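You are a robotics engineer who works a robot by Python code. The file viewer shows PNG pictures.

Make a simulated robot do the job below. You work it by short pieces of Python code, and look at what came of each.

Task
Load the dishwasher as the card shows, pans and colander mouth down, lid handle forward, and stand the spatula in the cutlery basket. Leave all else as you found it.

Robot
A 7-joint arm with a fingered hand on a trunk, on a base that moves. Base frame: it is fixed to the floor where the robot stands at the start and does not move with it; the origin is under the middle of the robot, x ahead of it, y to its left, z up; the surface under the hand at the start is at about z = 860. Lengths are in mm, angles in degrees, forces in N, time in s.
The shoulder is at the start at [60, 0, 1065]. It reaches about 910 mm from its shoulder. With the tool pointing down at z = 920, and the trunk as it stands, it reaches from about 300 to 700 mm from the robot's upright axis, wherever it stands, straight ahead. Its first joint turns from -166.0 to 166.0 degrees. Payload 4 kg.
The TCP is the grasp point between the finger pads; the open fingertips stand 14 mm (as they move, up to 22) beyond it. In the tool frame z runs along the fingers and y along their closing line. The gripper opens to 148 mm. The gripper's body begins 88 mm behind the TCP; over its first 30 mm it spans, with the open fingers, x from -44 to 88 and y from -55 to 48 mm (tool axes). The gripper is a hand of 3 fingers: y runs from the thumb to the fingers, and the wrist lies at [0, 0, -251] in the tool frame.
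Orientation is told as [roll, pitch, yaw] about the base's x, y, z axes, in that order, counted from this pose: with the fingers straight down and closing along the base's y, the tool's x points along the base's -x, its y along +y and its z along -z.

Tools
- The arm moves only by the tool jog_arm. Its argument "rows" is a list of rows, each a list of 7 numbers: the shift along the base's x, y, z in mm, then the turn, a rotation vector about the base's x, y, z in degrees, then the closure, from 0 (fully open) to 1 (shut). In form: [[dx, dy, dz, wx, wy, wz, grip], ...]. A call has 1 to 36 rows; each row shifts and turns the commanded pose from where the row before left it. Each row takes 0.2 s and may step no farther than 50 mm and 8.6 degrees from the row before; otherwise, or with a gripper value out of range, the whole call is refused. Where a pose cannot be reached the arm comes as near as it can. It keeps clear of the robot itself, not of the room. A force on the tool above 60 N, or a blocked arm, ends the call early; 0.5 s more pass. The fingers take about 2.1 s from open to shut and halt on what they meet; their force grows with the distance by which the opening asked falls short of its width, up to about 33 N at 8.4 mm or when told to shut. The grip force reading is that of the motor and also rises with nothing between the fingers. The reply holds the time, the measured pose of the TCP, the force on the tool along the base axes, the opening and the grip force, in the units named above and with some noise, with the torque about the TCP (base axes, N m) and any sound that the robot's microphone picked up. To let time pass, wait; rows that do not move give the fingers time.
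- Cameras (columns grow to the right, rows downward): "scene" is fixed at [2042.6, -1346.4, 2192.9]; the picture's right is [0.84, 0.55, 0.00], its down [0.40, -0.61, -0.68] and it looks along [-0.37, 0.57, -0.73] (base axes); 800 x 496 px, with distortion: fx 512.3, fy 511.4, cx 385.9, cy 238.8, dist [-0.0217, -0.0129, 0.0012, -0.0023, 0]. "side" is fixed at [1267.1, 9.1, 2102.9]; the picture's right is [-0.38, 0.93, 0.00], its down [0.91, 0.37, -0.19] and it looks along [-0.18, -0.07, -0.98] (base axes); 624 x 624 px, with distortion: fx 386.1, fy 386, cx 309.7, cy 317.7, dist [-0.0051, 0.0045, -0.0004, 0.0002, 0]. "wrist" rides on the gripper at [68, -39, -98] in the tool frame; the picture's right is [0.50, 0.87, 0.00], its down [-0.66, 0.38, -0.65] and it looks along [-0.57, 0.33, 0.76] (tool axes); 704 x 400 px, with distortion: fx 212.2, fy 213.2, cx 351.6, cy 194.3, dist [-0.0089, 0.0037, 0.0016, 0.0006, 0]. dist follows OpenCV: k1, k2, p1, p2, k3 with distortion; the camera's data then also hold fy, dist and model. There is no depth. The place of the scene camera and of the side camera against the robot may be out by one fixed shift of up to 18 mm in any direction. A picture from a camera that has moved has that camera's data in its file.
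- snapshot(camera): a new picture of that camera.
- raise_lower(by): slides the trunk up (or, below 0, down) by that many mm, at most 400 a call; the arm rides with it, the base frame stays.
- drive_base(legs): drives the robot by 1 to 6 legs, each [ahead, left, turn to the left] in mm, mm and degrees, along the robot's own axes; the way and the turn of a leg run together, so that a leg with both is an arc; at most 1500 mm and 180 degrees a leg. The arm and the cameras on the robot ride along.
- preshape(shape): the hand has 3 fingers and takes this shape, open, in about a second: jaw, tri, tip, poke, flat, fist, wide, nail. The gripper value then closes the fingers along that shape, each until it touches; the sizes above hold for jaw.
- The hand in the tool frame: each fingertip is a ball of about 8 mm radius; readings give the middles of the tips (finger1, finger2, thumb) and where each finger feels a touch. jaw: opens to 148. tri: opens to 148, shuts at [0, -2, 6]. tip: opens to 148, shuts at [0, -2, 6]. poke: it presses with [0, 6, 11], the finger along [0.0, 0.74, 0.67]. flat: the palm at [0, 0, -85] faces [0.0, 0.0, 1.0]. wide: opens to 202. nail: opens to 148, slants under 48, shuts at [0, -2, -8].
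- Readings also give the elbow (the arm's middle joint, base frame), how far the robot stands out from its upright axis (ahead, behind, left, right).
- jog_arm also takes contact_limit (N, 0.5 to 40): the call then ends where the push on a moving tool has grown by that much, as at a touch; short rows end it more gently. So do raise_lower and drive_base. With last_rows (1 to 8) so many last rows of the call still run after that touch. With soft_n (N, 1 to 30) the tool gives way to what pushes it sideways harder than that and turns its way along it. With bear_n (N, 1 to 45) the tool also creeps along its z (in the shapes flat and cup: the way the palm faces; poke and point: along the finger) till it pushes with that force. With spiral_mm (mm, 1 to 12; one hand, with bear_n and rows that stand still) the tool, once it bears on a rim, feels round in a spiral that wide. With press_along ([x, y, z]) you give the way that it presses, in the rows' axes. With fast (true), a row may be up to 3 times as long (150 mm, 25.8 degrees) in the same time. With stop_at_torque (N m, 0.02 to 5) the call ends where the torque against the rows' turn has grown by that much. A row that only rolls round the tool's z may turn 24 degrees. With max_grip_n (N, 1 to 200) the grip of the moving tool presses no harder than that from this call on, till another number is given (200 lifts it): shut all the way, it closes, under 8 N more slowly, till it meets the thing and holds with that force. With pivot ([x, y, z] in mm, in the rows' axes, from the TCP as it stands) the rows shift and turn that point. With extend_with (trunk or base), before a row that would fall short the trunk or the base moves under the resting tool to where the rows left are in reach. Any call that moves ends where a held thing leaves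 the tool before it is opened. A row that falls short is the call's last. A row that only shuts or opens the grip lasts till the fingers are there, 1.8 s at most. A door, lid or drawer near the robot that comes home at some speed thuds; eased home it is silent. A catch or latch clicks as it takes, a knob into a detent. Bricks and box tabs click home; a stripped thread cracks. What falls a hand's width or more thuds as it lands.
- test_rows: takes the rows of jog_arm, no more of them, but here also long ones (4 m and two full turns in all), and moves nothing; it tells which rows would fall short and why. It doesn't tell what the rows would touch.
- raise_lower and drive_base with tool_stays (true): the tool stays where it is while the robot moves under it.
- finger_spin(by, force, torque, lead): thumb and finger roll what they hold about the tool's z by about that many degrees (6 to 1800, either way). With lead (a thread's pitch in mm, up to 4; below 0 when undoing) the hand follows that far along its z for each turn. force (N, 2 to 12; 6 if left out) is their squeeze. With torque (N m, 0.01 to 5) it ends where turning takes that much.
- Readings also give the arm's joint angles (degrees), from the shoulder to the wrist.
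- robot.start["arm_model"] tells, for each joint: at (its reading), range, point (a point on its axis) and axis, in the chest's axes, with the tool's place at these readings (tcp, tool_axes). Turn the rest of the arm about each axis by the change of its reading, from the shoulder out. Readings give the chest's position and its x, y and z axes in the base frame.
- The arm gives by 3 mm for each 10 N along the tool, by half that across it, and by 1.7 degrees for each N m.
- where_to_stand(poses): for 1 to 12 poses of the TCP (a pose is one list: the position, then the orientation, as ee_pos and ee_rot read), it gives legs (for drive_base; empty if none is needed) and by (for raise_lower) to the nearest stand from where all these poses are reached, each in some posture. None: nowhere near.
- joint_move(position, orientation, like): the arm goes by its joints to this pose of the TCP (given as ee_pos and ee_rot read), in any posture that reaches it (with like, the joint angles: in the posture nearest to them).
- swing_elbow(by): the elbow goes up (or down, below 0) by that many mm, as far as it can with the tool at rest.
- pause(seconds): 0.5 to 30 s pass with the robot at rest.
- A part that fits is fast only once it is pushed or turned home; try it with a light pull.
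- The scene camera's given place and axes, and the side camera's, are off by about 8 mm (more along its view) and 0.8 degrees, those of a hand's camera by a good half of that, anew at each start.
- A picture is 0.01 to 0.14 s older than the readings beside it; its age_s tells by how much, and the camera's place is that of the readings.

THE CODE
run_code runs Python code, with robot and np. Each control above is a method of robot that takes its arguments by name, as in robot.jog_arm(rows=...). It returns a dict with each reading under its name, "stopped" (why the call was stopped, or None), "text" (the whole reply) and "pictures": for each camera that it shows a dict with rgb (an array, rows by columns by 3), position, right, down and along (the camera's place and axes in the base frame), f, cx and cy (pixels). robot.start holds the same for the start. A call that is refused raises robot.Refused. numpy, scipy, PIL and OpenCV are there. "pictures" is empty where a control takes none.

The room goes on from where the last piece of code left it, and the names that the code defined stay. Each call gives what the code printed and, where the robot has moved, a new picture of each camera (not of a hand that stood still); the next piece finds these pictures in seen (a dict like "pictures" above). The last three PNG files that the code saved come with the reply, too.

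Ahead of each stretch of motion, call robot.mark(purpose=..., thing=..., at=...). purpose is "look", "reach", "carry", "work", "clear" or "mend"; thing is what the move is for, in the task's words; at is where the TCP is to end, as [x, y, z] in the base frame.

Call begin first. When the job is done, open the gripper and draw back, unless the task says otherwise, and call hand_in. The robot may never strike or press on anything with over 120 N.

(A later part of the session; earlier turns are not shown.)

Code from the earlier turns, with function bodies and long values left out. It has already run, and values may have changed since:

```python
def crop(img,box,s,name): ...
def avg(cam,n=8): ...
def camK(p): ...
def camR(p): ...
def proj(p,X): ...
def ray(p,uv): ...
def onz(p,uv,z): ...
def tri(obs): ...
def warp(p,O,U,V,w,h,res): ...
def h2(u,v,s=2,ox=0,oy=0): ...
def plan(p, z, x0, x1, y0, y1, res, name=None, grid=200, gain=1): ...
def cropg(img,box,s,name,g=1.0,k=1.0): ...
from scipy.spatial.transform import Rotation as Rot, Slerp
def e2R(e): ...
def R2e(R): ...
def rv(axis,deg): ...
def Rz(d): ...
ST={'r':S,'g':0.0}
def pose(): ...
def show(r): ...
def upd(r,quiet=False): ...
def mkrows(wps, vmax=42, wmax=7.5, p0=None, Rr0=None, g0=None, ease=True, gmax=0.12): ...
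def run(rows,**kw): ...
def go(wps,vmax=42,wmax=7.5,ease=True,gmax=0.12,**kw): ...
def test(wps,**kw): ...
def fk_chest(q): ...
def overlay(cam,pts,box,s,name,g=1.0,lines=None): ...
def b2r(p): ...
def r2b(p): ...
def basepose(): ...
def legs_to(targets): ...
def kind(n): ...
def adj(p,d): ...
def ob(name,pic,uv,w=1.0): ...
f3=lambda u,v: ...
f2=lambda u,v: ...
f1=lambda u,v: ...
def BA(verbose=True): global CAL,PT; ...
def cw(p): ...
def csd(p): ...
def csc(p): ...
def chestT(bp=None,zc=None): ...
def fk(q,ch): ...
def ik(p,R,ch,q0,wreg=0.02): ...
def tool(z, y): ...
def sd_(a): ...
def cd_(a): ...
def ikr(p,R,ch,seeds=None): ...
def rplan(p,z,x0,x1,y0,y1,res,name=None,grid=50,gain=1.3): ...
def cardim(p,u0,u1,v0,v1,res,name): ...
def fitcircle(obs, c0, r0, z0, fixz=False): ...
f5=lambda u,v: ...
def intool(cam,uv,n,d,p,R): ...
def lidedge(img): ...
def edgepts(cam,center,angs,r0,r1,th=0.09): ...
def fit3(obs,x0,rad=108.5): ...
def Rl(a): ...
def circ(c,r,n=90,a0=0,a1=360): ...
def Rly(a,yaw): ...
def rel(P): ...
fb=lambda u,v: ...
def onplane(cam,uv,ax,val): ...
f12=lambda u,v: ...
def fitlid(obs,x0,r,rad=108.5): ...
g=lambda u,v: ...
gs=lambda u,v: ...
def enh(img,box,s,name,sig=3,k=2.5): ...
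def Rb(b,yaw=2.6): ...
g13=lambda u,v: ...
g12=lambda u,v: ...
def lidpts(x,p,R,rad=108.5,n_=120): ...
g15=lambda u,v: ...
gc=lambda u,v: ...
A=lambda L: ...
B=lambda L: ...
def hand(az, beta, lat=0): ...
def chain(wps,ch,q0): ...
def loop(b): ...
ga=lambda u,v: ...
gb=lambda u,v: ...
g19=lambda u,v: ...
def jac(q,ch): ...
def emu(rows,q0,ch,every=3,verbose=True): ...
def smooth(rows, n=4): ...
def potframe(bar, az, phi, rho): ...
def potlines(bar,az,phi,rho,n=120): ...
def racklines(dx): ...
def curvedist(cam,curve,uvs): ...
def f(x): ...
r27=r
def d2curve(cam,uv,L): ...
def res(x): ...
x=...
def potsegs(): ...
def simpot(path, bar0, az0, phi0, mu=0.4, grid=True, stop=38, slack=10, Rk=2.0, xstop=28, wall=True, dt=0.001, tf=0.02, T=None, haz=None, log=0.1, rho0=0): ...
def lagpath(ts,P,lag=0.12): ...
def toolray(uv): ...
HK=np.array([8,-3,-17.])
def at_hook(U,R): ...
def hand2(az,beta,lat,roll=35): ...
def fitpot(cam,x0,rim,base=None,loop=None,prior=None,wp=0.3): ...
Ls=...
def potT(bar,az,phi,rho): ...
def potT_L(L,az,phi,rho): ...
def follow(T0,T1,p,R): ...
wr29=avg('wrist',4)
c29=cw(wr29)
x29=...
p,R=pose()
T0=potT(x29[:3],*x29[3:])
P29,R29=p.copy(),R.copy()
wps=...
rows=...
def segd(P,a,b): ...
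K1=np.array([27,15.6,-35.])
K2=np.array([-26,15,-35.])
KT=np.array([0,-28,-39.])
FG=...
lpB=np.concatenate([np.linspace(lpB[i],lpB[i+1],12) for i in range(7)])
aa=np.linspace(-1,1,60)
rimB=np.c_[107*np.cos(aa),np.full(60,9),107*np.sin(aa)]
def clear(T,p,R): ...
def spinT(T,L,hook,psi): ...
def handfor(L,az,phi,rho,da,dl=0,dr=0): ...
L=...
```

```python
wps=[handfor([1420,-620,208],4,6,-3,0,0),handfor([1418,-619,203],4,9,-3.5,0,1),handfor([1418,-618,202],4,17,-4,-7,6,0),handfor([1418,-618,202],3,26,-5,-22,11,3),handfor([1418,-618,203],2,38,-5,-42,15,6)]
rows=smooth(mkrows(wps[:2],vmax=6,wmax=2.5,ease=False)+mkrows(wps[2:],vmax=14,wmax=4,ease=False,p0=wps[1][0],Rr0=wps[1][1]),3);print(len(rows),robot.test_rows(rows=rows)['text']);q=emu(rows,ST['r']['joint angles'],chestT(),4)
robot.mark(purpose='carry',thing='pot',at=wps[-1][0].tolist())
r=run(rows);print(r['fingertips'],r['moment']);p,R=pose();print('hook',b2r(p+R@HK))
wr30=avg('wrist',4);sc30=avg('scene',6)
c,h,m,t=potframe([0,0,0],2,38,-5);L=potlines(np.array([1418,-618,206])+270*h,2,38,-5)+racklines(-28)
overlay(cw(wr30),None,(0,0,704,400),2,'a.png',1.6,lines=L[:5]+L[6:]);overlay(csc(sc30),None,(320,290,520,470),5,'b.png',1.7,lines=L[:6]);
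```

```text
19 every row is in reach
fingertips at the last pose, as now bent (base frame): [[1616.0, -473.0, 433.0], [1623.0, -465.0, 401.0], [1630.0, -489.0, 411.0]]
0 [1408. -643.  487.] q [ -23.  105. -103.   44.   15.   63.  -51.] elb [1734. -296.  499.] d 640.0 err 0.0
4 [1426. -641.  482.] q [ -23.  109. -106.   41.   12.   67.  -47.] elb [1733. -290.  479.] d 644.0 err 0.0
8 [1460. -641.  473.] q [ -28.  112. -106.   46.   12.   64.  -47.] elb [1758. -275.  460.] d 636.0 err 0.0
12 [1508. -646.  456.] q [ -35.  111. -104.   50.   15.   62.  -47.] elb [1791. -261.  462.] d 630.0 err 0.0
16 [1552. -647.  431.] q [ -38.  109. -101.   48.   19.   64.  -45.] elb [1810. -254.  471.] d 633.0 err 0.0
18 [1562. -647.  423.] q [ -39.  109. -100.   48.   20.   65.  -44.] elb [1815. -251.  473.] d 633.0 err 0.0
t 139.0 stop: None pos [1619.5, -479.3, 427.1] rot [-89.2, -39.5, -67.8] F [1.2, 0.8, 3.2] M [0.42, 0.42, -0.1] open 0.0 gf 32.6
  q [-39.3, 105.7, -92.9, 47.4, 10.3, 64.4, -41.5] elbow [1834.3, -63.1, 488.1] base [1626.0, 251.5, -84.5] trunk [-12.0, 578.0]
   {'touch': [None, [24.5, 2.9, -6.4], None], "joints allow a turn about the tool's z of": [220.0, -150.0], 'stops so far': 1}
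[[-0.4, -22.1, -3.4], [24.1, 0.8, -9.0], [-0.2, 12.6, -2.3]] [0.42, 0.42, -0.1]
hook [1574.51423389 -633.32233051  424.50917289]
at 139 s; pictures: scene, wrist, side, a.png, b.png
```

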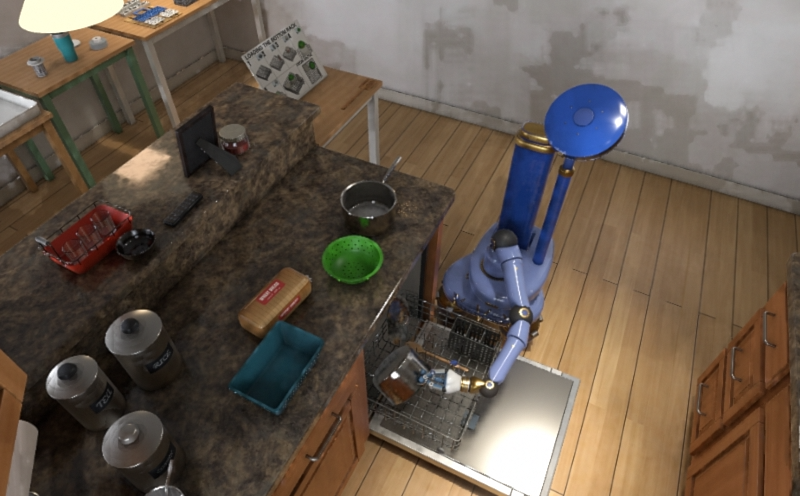

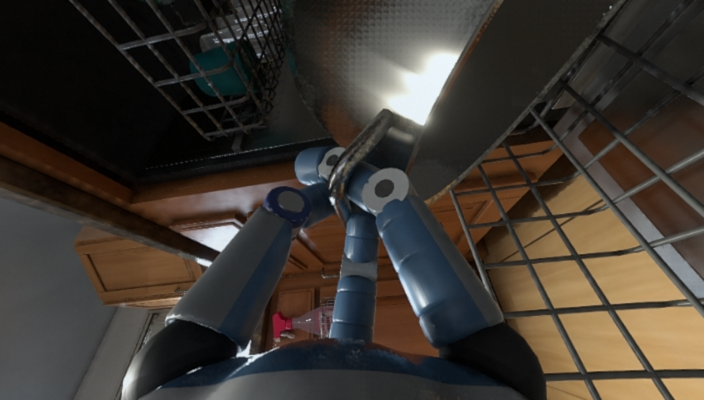

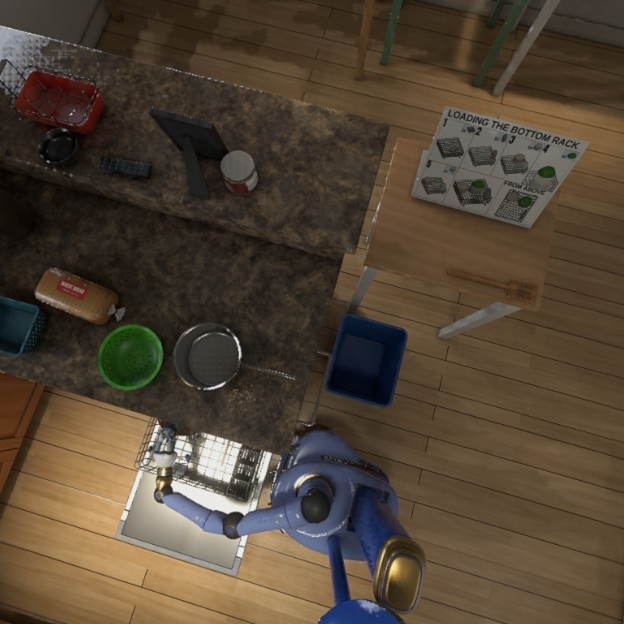

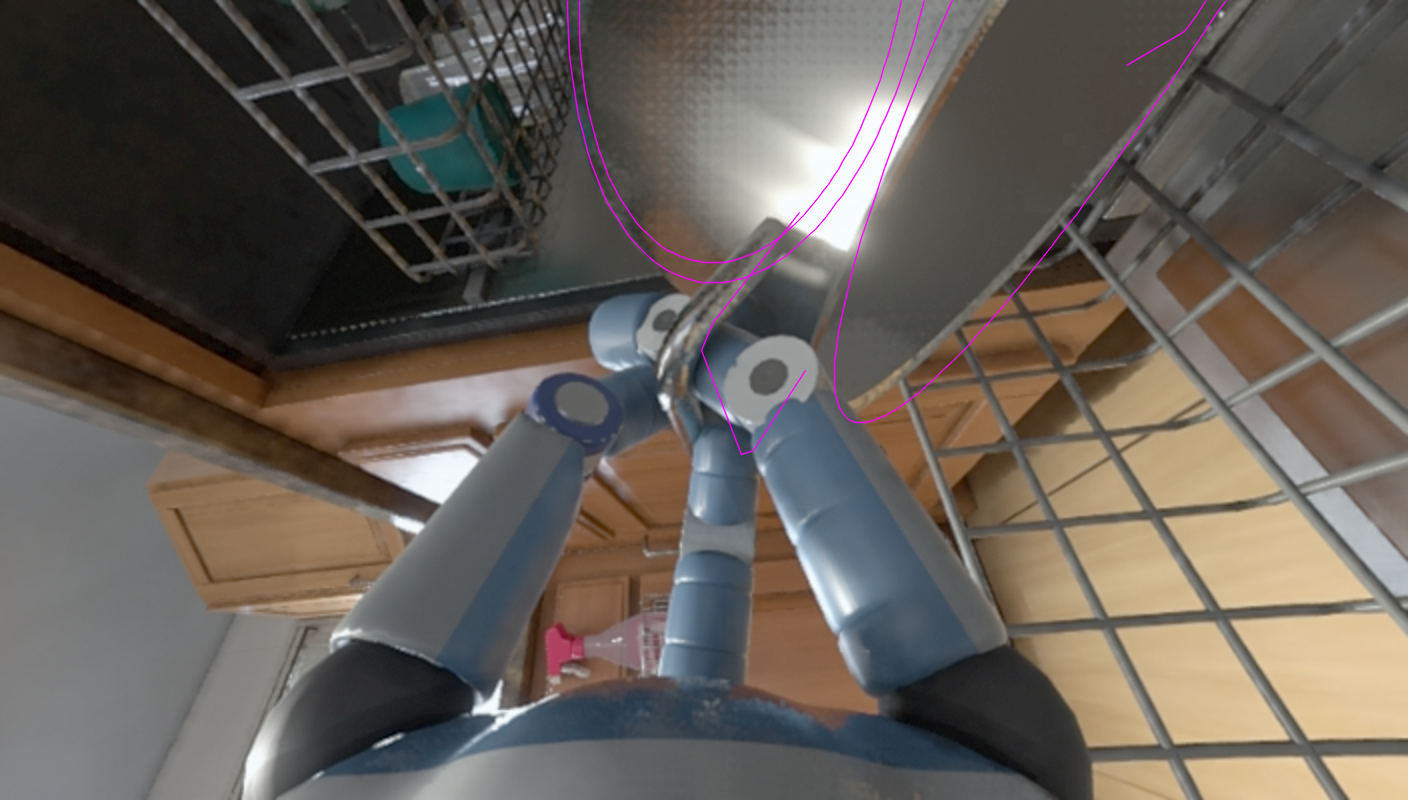

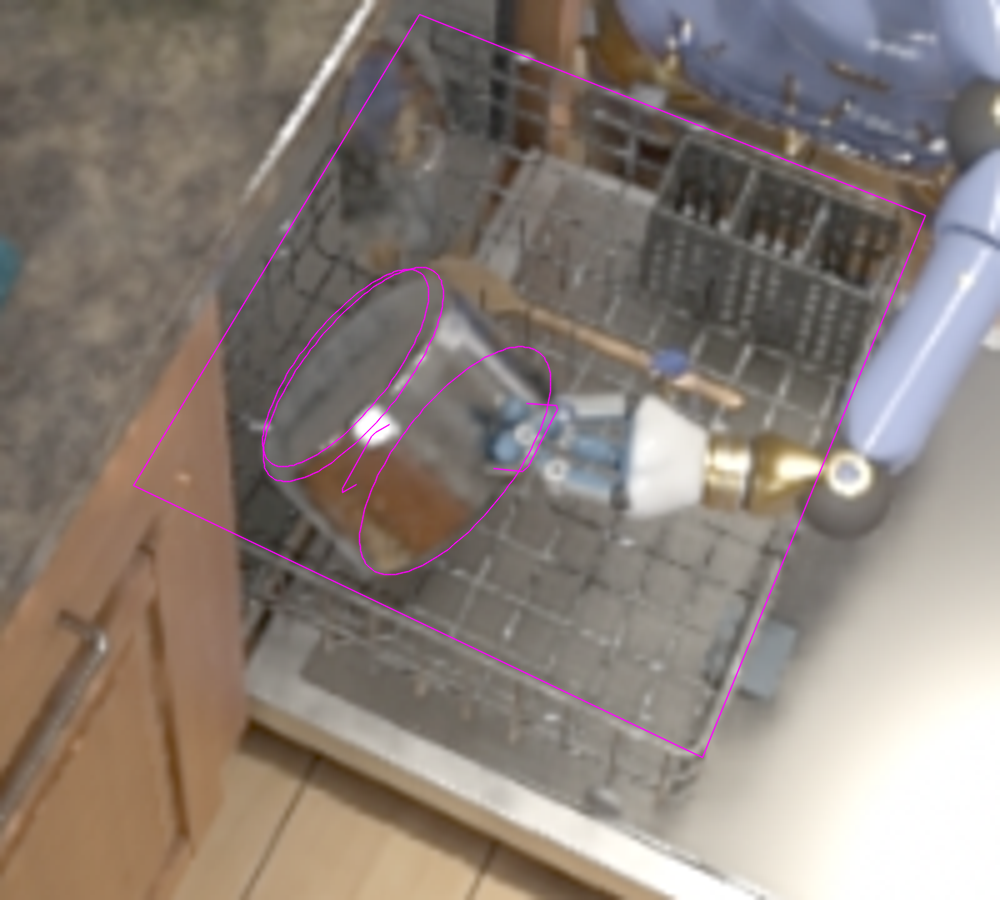

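```python
c30=cw(wr30)
x30=fitpot(c30,np.r_[b2r(p+R@HK)+[4,-8,0],4,38,-5],[(985,10),(930,105),(880,195),(848,260),(818,330),(850,405),(900,375),(980,305),(1070,205),(1150,115),(1235,5)],[(578,0),(578,90),(600,170),(640,240),(670,270)],[(765,235),(715,290),(675,345),(668,400),(690,440)],wp=0.5)
L=potlines(x30[:3],*x30[3:])
overlay(c30,None,(0,0,704,400),2,'a.png',1.6,lines=L+Ls)
print(clear(potT(x30[:3],*x30[3:]),p,R))
```

```text
fit [1583.5 -634.6  426.9   -7.5   35.3    5.7] 77.9 centre [1505. -638.  317.] L [1426. -641.  208.] low 205.5
{'loopf1': np.float64(13.8), 'loopf2': np.float64(8.2), 'loopth': np.float64(6.0), 'rimf1': np.float64(12.2), 'rimf2': np.float64(11.2), 'rimth': np.float64(17.2)}
at 139 s; pictures: a.png
```

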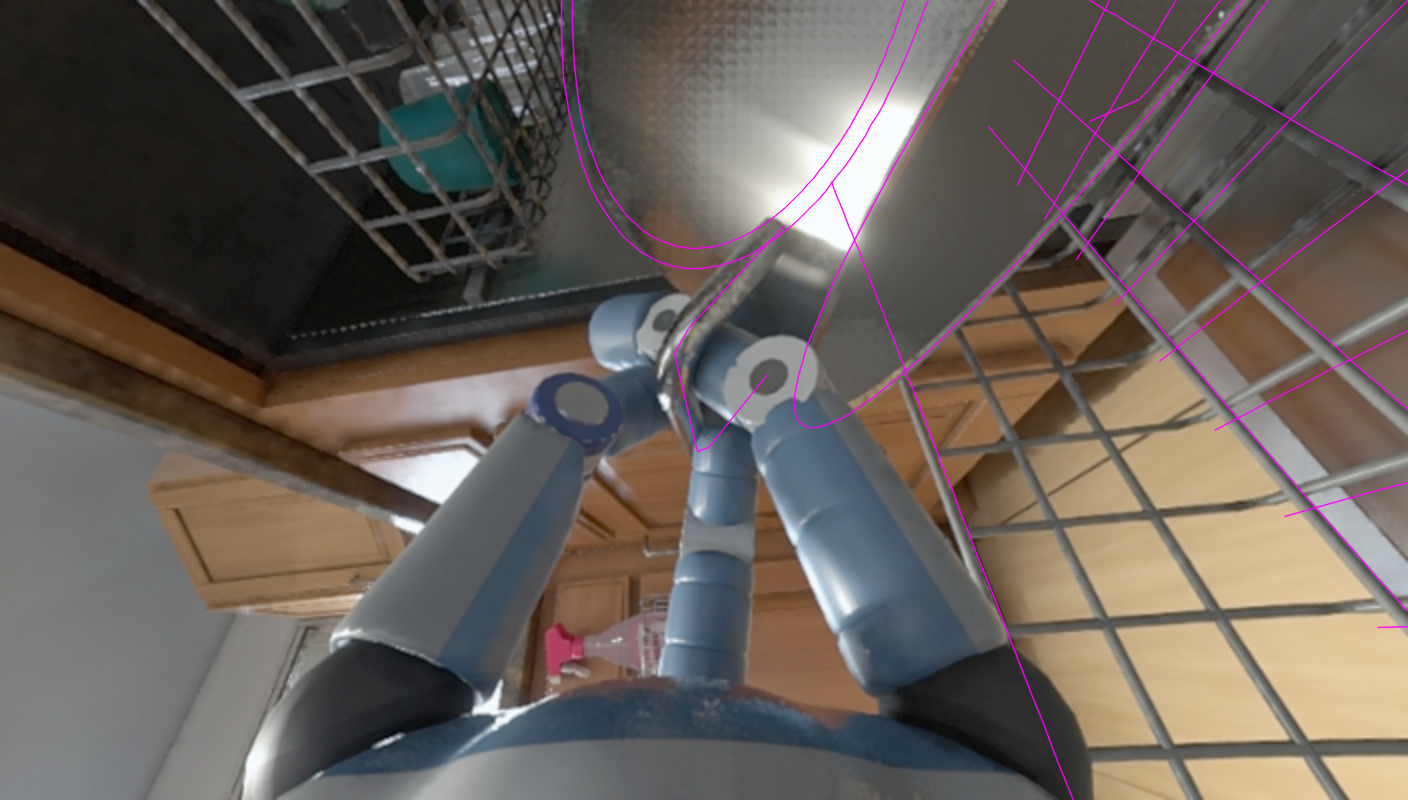

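```python
p,R=pose();T0=potT(x30[:3],*x30[3:]);P29,R29=p.copy(),R.copy()
def handfor(L,az,phi,rho,da,dl=0,dr=0):
    T1=potT_L(L,az,phi,rho);p1,R1=follow(T0,T1,P29,R29)
    bar=T1[0]+135*T1[1][:,0];ax=T1[1][:,2];ax=ax*np.sign(ax@r2b([0,1,0]))
    hook=bar+5*ax+R1@np.array([0,0,3.])
    D=Rot.from_rotvec(np.radians(da)*ax).as_matrix();z=D@R1[:,2];u=np.cross(r2b([0,1,0]),z);u/=np.linalg.norm(u)
    D=Rot.from_rotvec(np.radians(dl)*u).as_matrix()@D;z=D@R1[:,2];D=Rot.from_rotvec(np.radians(dr)*z).as_matrix()@D
    return hook+D@(p1-hook),D@R1,1
def desc(a):
    wv=b2r(a[0]-251*a[1][:,2]);z=-b2r(a[1][:,2]);print(b2r(a[0]).round(),'wrist',wv.round(),'d',np.linalg.norm(wv-[1642,20,577]).round(),'beta',np.degrees(np.arctan2(z[0],z[2])).round(),'lat',np.degrees(np.arcsin(z[1])).round(),'cam',b2r(a[0]+a[1]@[68,-39,-98]).round(),'f2 base',b2r(a[0]+a[1]@[-40,24,-88]).round(),'f1 base',b2r(a[0]+a[1]@[40,24,-88]).round())
desc((p,R))
wps=[handfor([1425,-639,207],-2,47,2,-27,0,0),handfor([1422,-637,206],2,59,0,-58,1,0),handfor([1415,-636,206],3,70,0,-88,2,0)]
for a in wps: desc(a)
rows=smooth(mkrows(wps,vmax=14,wmax=4.5,ease=False),3);print(len(rows),robot.test_rows(rows=rows)['text']);q=emu(rows,ST['r']['joint angles'],chestT(),4)
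```

```text
[1561. -646.  427.] wrist [1801. -574.  430.] d 632.0 beta 89.0 lat 17.0 cam [1632. -544.  415.] f2 base [1658. -665.  435.] f1 base [1641. -606.  384.]
[1601. -649.  386.] wrist [1826. -561.  456.] d 621.0 beta 73.0 lat 21.0 cam [1665. -542.  397.] f2 base [1694. -662.  419.] f1 base [1686. -601.  367.]
[1636. -643.  335.] wrist [1819. -543.  474.] d 599.0 beta 53.0 lat 23.0 cam [1685. -532.  367.] f2 base [1714. -651.  396.] f1 base [1719. -589.  345.]
[1656. -637.  284.] wrist [1781. -533.  476.] d 579.0 beta 33.0 lat 24.0 cam [1689. -525.  331.] f2 base [1710. -643.  368.] f1 base [1730. -581.  321.]
15 every row is in reach
fingertips at the last pose, as now bent (base frame): [[1697.0, -452.0, 288.0], [1724.0, -439.0, 273.0], [1728.0, -466.0, 279.0]]
0 [1566. -647.  423.] q [-40. 105. -92.  48.  11.  64. -42.] elb [1821. -253.  488.] d 633.0 err 0.0
4 [1601. -650.  387.] q [-44. 100. -85.  53.  17.  57. -46.] elb [1846. -243.  513.] d 623.0 err 0.0
8 [1633. -645.  342.] q [-48.  93. -76.  61.  25.  48. -51.] elb [1864. -233.  547.] d 605.0 err 0.0
12 [1654. -639.  295.] q [-46.  85. -64.  69.  34.  37. -59.] elb [1860. -238.  589.] d 586.0 err 0.0
14 [1658. -638.  283.] q [-44.  83. -60.  70.  36.  34. -62.] elb [1854. -243.  600.] d 581.0 err 0.0
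at 139 s; pictures: scene, wrist, side
```

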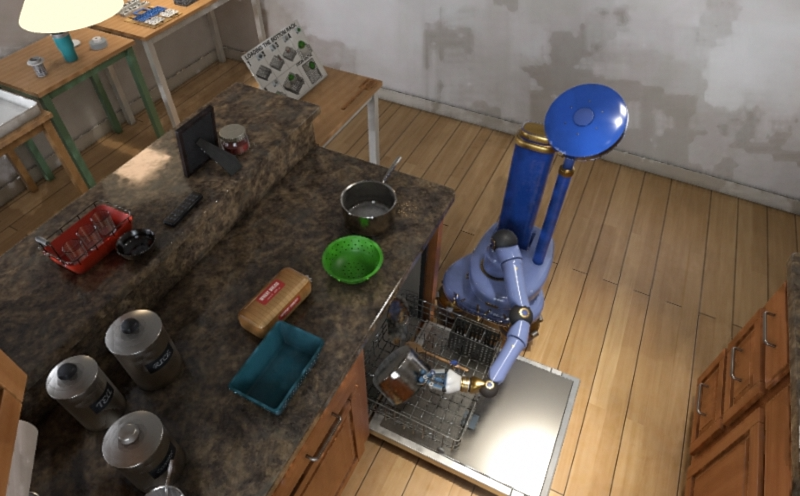

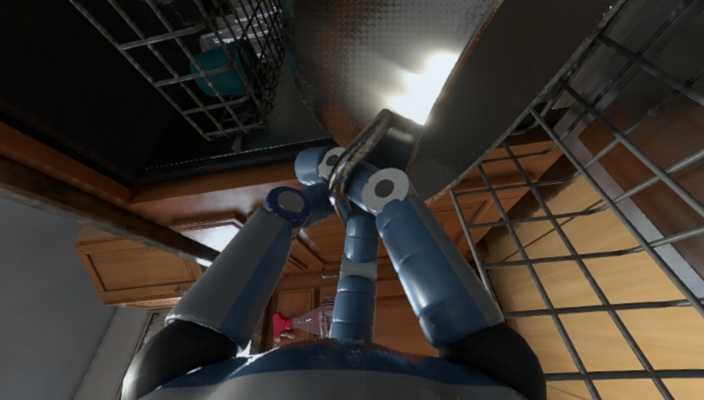

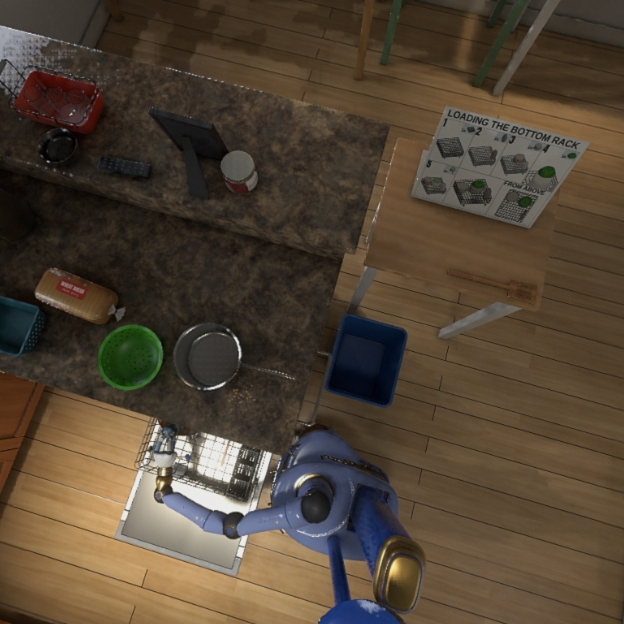

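```python
robot.mark(purpose='carry',thing='pot',at=wps[-1][0].tolist())
r=run(rows,stop_at_torque=0.8);print(r['fingertips'],r['moment']);p,R=pose();print('hook',b2r(p+R@HK))
wr31=avg('wrist',4);sc31=avg('scene',6)
c,h,m,t=potframe([0,0,0],3,70,0);L=potlines(np.array([1415,-636,206])+270*h,3,70,0)+racklines(-28)
overlay(cw(wr31),None,(0,0,704,400),2,'a.png',1.6,lines=L[:5]+L[6:]);overlay(csc(sc31),None,(320,290,520,470),5,'b.png',1.7,lines=L[:6]);
```

```text
t 141.2 stop: stopped in row 9: the torque grew by the amount asked; the commanded pose is now the measured one pos [1680.9, -474.9, 363.8] rot [-59.5, -40.7, -81.0] F [1.1, 0.1, 1.5] M [-0.06, 0.63, 0.03] open 0.0 gf 32.9
  q [-46.6, 96.7, -79.7, 56.7, 19.3, 53.0, -46.6] elbow [1872.2, -42.1, 528.1] base [1626.1, 251.4, -84.5] trunk [-10.0, 580.0]
   {'touch': [None, [25.8, -1.5, -9.8], None], "joints allow a turn about the tool's z of": [230.0, -150.0], 'stops so far': 1, 'stopped in row 9': 'the torque grew by the amount asked; the commanded pose is now the measured one'}
time_s: 141.2
ee_pos: [1680.9, -474.9, 363.8]
ee_rot: [-59.5, -40.7, -81.0]
wrist_force: [1.1, 0.1, 1.5]
moment: [-0.06, 0.63, 0.03]
opening: 0.0
grip_force: 32.9
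shape: jaw
fingertips: [[-0.8, -24.0, -4.9], [25.1, -2.1, -11.2], [0.1, 14.9, -4.0]]
touch: [-, [25.8, -1.5, -9.8], -]
joint angles: [-46.6, 96.7, -79.7, 56.7, 19.3, 53.0, -46.6]
elbow: [1872.2, -42.1, 528.1]
joints allow a turn about the tool's z of: [230.0, -150.0]
trunk travel left (down, up): [-10.0, 580.0]
robot x, y, heading: [1626.1, 251.4, -84.5]
stands out: [747.0, 328.0, 312.0, 306.0]
chest position: [1625.6, 252.3, 574.5]
chest axes: [[0.0977, -0.9952, 0.0], [0.9952, 0.0977, -0.0002], [0.0002, 0.0, 1.0]]
stops so far: 1
stopped in row 9: the torque grew by the amount asked; the commanded pose is now the measured one
[[-0.8, -24.0, -4.9], [25.1, -2.1, -11.2], [0.1, 14.9, -4.0]] [-0.06, 0.63, 0.03]
hook [1634.45827762 -633.95468125  367.08420314]
at 141 s; pictures: scene, wrist, side, a.png, b.png
```

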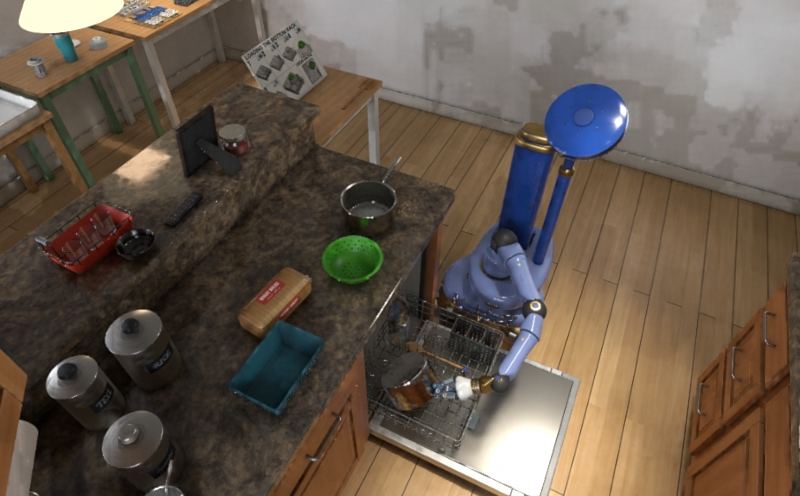

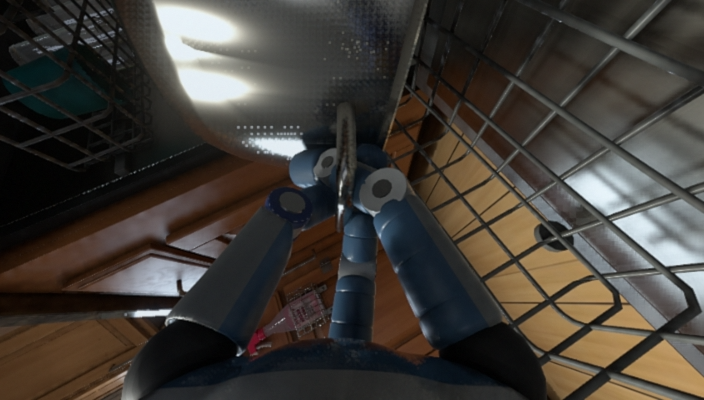

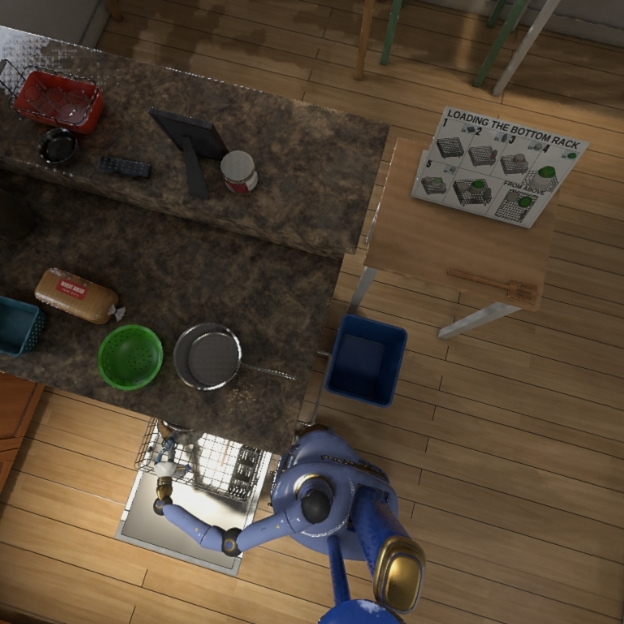

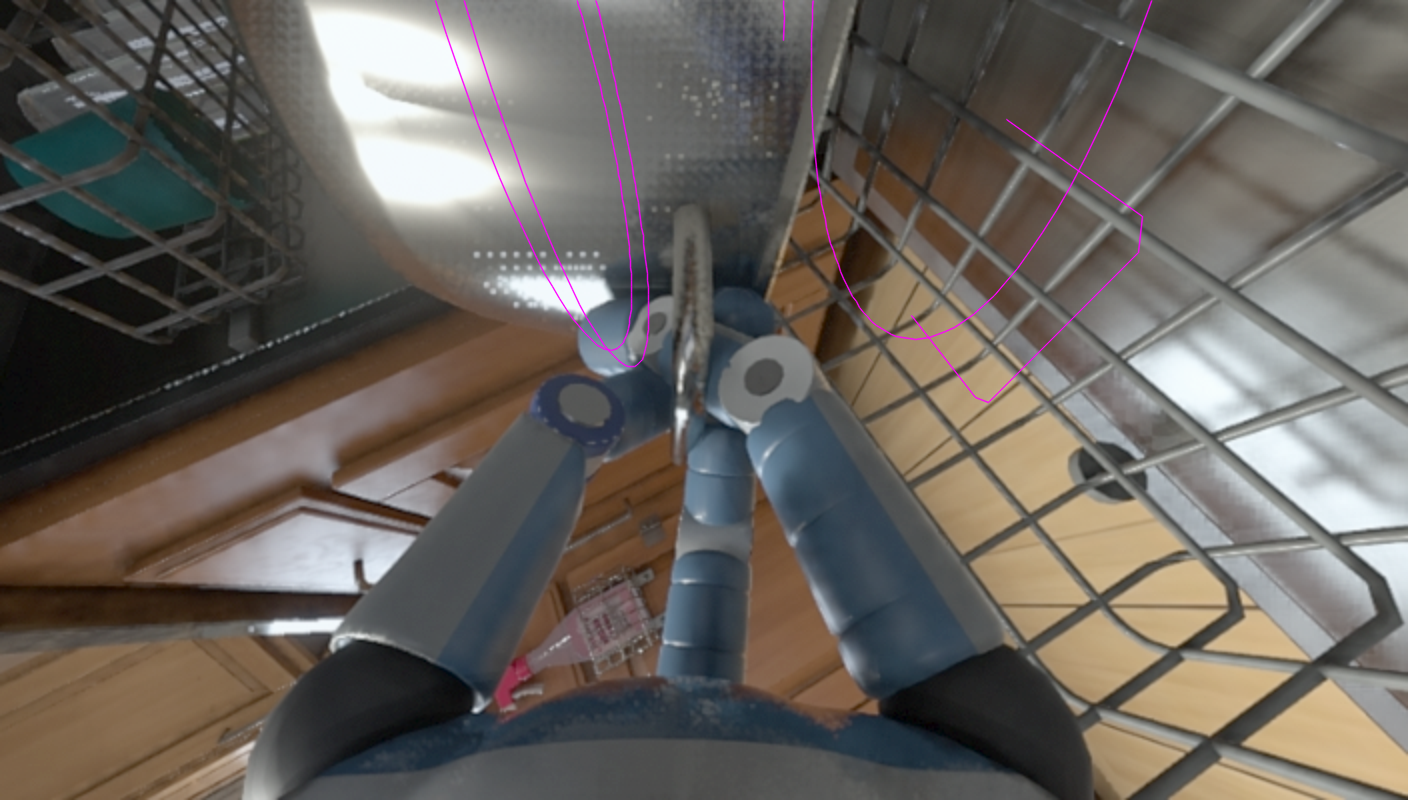

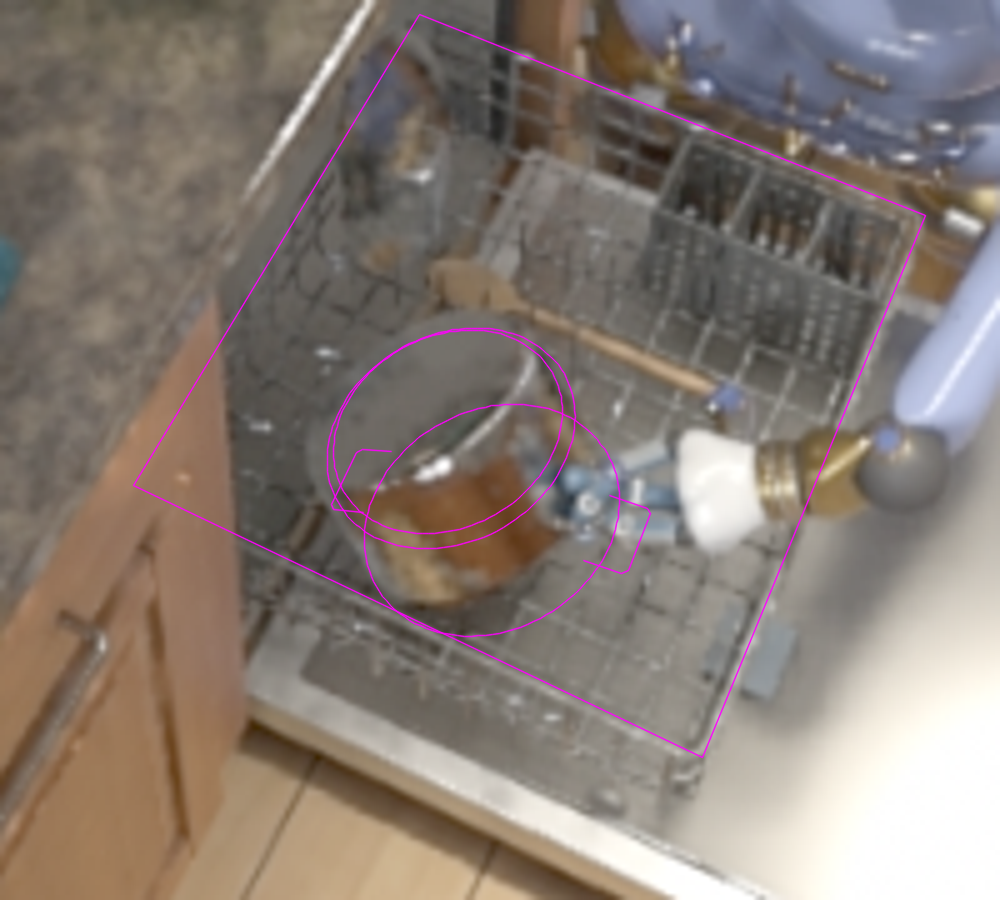

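```python
robot.mark(purpose='carry',thing='pot',at=wps[-1][0].tolist())
rows=[[0,0,0,0,0,0,1]]*2+smooth(mkrows(wps[1:],vmax=10,wmax=3.5,ease=False),3)
r=run(rows,stop_at_torque=0.8,max_grip_n=12);print(r['fingertips'],r['moment']);p,R=pose();print('hook',b2r(p+R@HK))
wr31=avg('wrist',4);sc31=avg('scene',6)
c,h,m,t=potframe([0,0,0],3,70,0);L=potlines(np.array([1415,-636,206])+270*h,3,70,0)+racklines(-28)
overlay(cw(wr31),None,(0,0,704,400),2,'a.png',1.6,lines=L[:5]+L[6:]);overlay(csc(sc31),None,(320,290,520,470),5,'b.png',1.7,lines=L[:6]);
```

```text
t 142.8 stop: stopped in row 6: the torque grew by the amount asked; the commanded pose is now the measured one pos [1685.6, -472.4, 355.9] rot [-57.5, -39.6, -81.7] F [0.2, 0.2, 0.9] M [0.04, 0.89, -0.1] open 0.0 gf 12.3
  q [-47.1, 95.7, -77.9, 57.7, 19.3, 52.2, -47.6] elbow [1875.9, -38.1, 533.3] base [1626.0, 251.4, -84.5] trunk [-10.0, 580.0]
   {'touch': [None, [24.0, -2.1, -9.0], None], "joints allow a turn about the tool's z of": [240.0, -150.0], 'stops so far': 1, 'stopped in row 6': 'the torque grew by the amount asked; the commanded pose is now the measured one'}
time_s: 142.8
ee_pos: [1685.6, -472.4, 355.9]
ee_rot: [-57.5, -39.6, -81.7]
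wrist_force: [0.2, 0.2, 0.9]
moment: [0.04, 0.89, -0.1]
opening: 0.0
grip_force: 12.3
shape: jaw
fingertips: [[1.2, -23.5, -4.4], [23.7, -1.5, -11.4], [-0.5, 12.1, -2.2]]
touch: [-, [24.0, -2.1, -9.0], -]
joint angles: [-47.1, 95.7, -77.9, 57.7, 19.3, 52.2, -47.6]
elbow: [1875.9, -38.1, 533.3]
joints allow a turn about the tool's z of: [240.0, -150.0]
trunk travel left (down, up): [-10.0, 580.0]
robot x, y, heading: [1626.0, 251.4, -84.5]
stands out: [744.0, 328.0, 312.0, 306.0]
chest position: [1625.5, 252.3, 574.4]
chest axes: [[0.0973, -0.9953, 0.0], [0.9953, 0.0973, -0.0002], [0.0003, 0.0, 1.0]]
stops so far: 1
stopped in row 6: the torque grew by the amount asked; the commanded pose is now the measured one
[[1.2, -23.5, -4.4], [23.7, -1.5, -11.4], [-0.5, 12.1, -2.2]] [0.04, 0.89, -0.1]
hook [1639.15660474 -631.90637926  359.7880808 ]
at 143 s; pictures: scene, wrist, side, a.png, b.png
```

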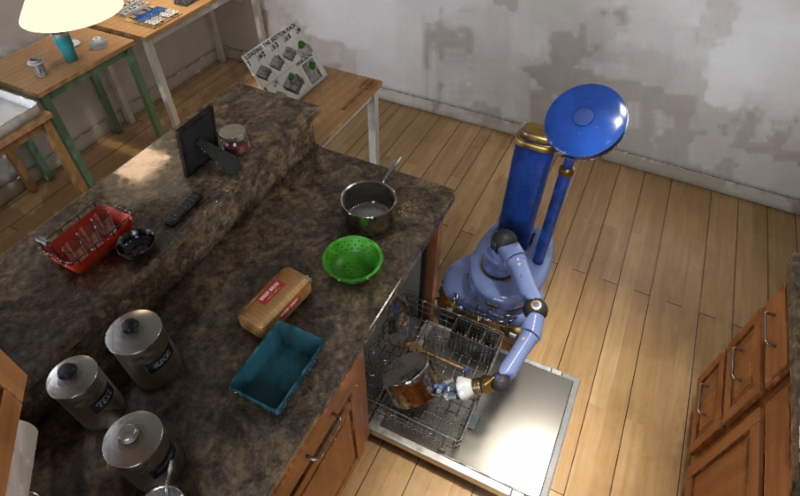

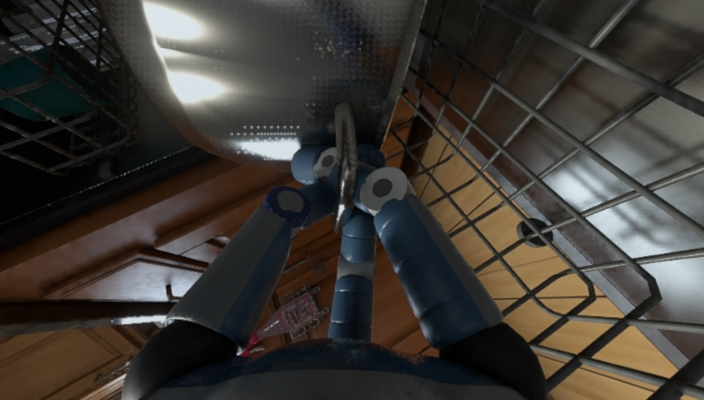

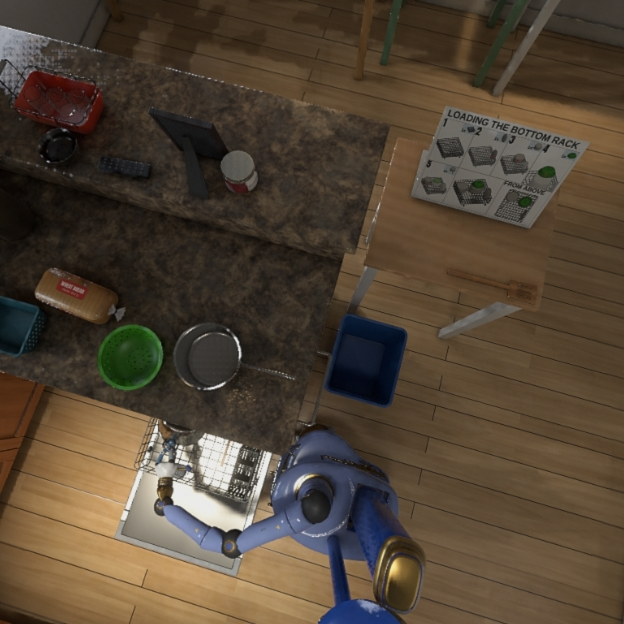

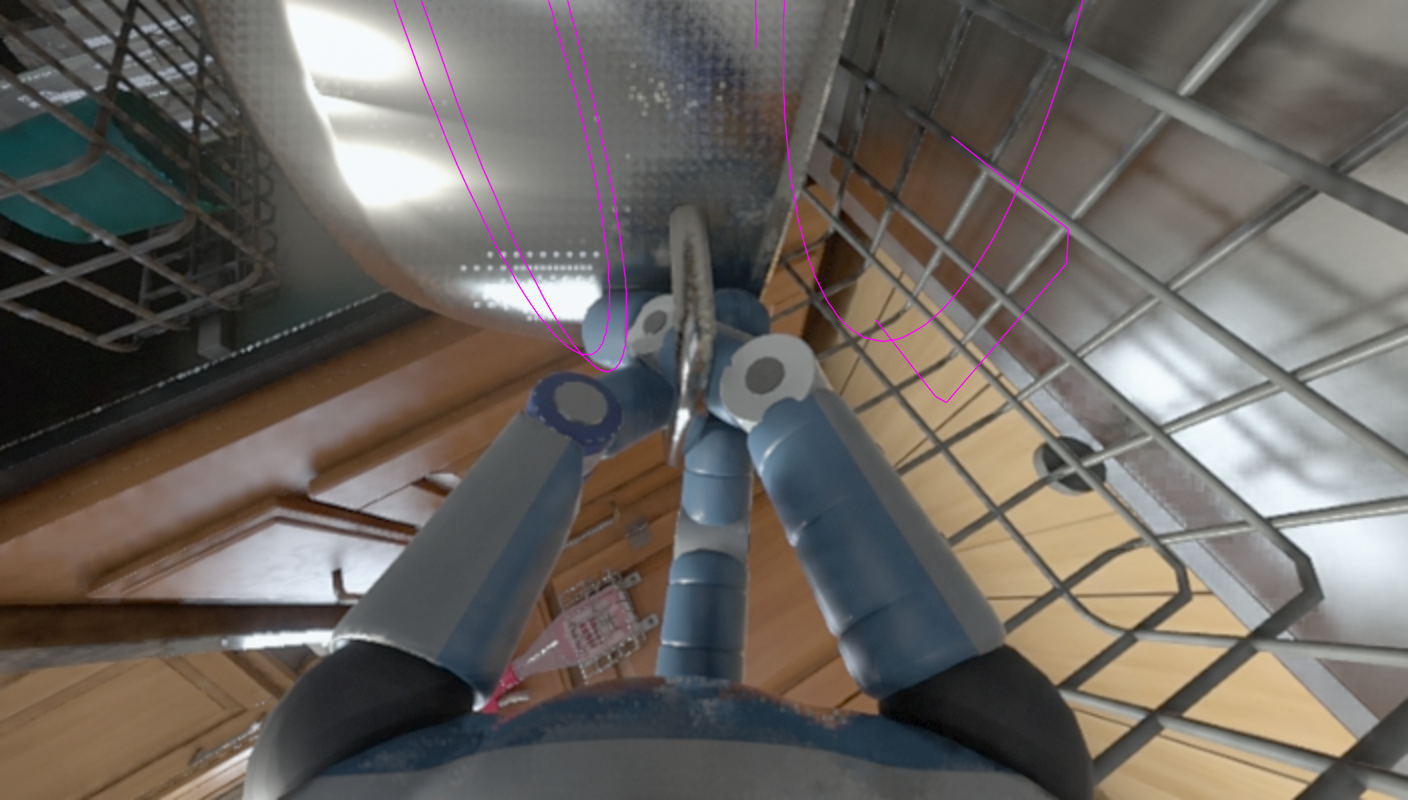

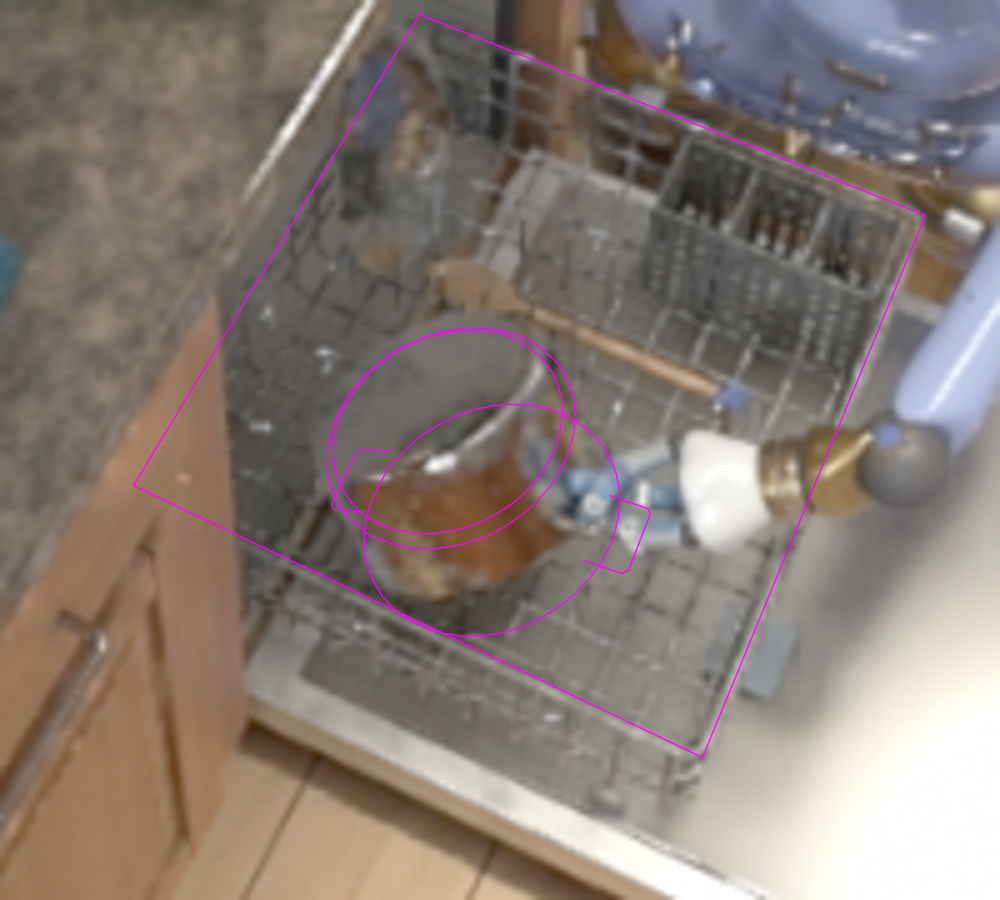

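```python
c31=cw(wr31)
x31=fitpot(c31,np.r_[b2r(p+R@HK)+[4,-6,0],0,56,2],[(852,5),(828,100),(800,195),(775,270)],[(195,20),(230,100),(290,190),(350,255),(430,305),(540,335)],[(690,225),(692,300),(688,380),(675,450)],wp=0.5)
L=potlines(x31[:3],*x31[3:])
overlay(c31,None,(0,0,704,400),2,'a.png',1.6,lines=L+Ls);overlay(csc(sc31),None,(320,290,520,470),5,'b.png',1.7,lines=L+racklines(-28)[:1]);
T=potT(x31[:3],*x31[3:]);print((R.T@(r2b(x31[:3])-p)).round(1),(R.T@T[1]).round(2));desc((p,R))
```

```text
fit [1651.7 -632.4  368.2  -15.3   51.8   11.7] 157.2 centre [1544. -631.  286.] L [1437. -631.  205.] low 201.3
[  1.9  -1.2 -30.7] [[-0.42  0.36  0.84]
 [ 0.05  0.93 -0.37]
 [-0.91 -0.11 -0.41]]
[1627. -646.  356.] wrist [1835. -552.  460.] d 615.0 beta 63.0 lat 22.0 cam [1684. -537.  378.] f2 base [1715. -656.  402.] f1 base [1712. -594.  351.]
at 143 s; pictures: a.png, b.png
```

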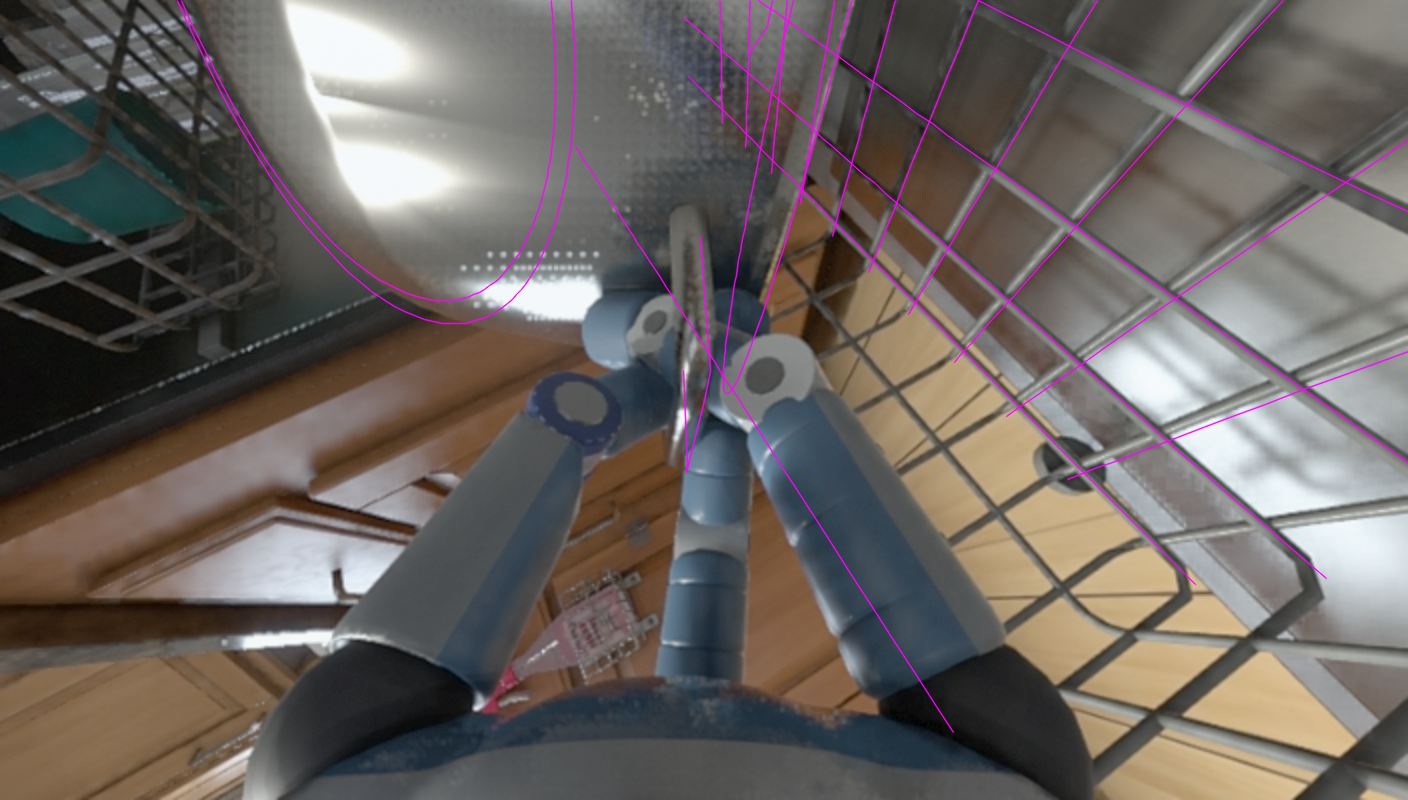

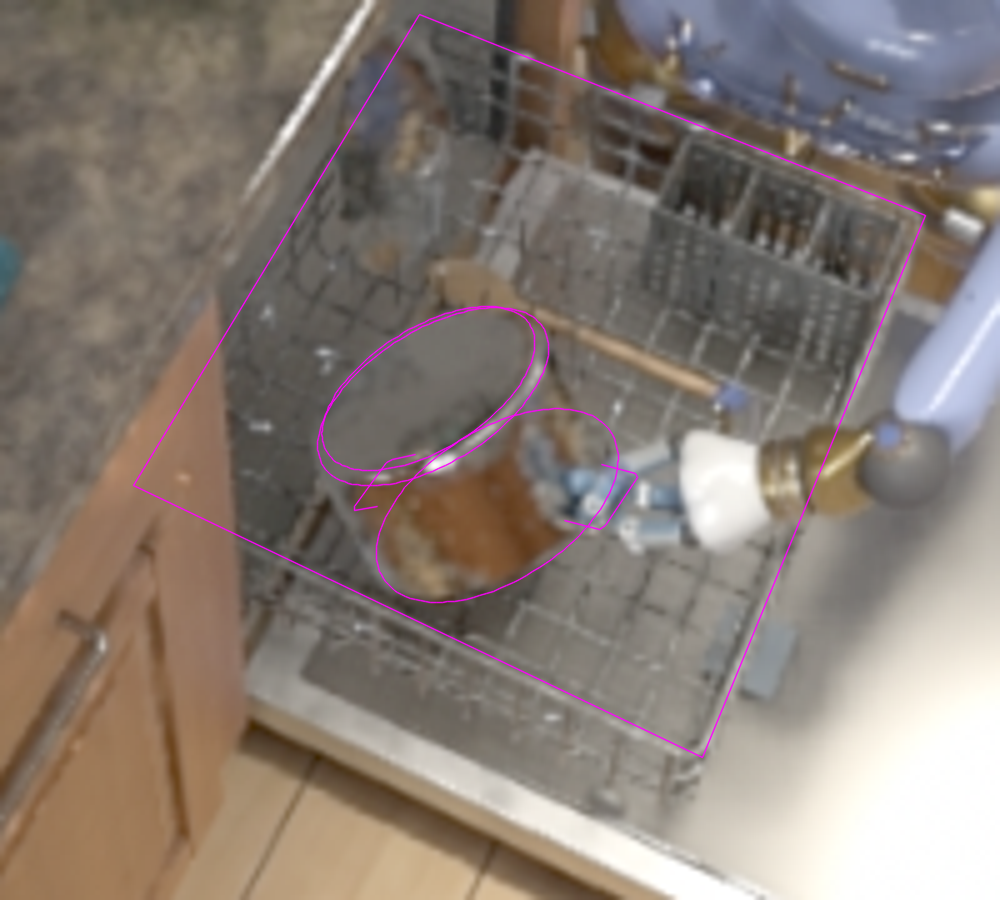

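```python
p,R=pose();Lb=r2b([1430,-631,206]);hook=p+R@[3,-2,-23];ax=(hook-Lb)/np.linalg.norm(hook-Lb);D=Rot.from_rotvec(np.radians(15)*ax).as_matrix()
p1,R1=hook+D@(p-hook),D@R;desc((p1,R1))
robot.mark(purpose='mend',thing='pot',at=p1.tolist())
rows=smooth(mkrows([(p1,R1,1)],vmax=8,wmax=4,ease=False),2)+[[0,0,0,0,0,0,0.95]]*3
r=run(rows,max_grip_n=200);print(r['fingertips'],r['moment']);p,R=pose();print('hook',b2r(p+R@HK))
wr32=avg('wrist',4);sc32=avg('scene',6)
c,h,m,t=potframe([0,0,0],0,55,0);L=potlines(np.array([1430,-631,206])+270*h,0,55,0)+racklines(-28)
overlay(cw(wr32),None,(0,0,704,400),2,'a.png',1.6,lines=L[:5]+L[6:]);overlay(csc(sc32),None,(320,290,520,470),5,'b.png',1.7,lines=L[:6]);
```

```text
[1629. -646.  353.] wrist [1821. -545.  479.] d 601.0 beta 57.0 lat 24.0 cam [1669. -537.  399.] f2 base [1718. -652.  398.] f1 base [1705. -583.  361.]
t 145.9 stop: None pos [1687.9, -472.3, 351.6] rot [-53.4, -28.1, -75.2] F [0.7, -0.6, -2.1] M [0.06, 0.04, 0.02] open 8.2 gf 0.0
  q [-47.1, 88.6, -70.5, 63.4, 18.1, 45.1, -64.4] elbow [1874.9, -40.3, 569.1] base [1626.0, 251.4, -84.5] trunk [-10.0, 580.0]
   {'mean force': [0.22, -0.09, -2.31], 'touch': [None, [-20.1, 2.5, -0.9], None], "joints allow a turn about the tool's z of": [260.0, -140.0], 'stops so far': 1}
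[[10.1, 5.7, 5.4], [-12.1, 3.4, 6.5], [-0.1, -11.4, 6.4]] [0.06, 0.04, 0.02]
hook [1639.02079364 -631.51909876  358.89754721]
at 146 s; pictures: scene, wrist, side, a.png, b.png
```

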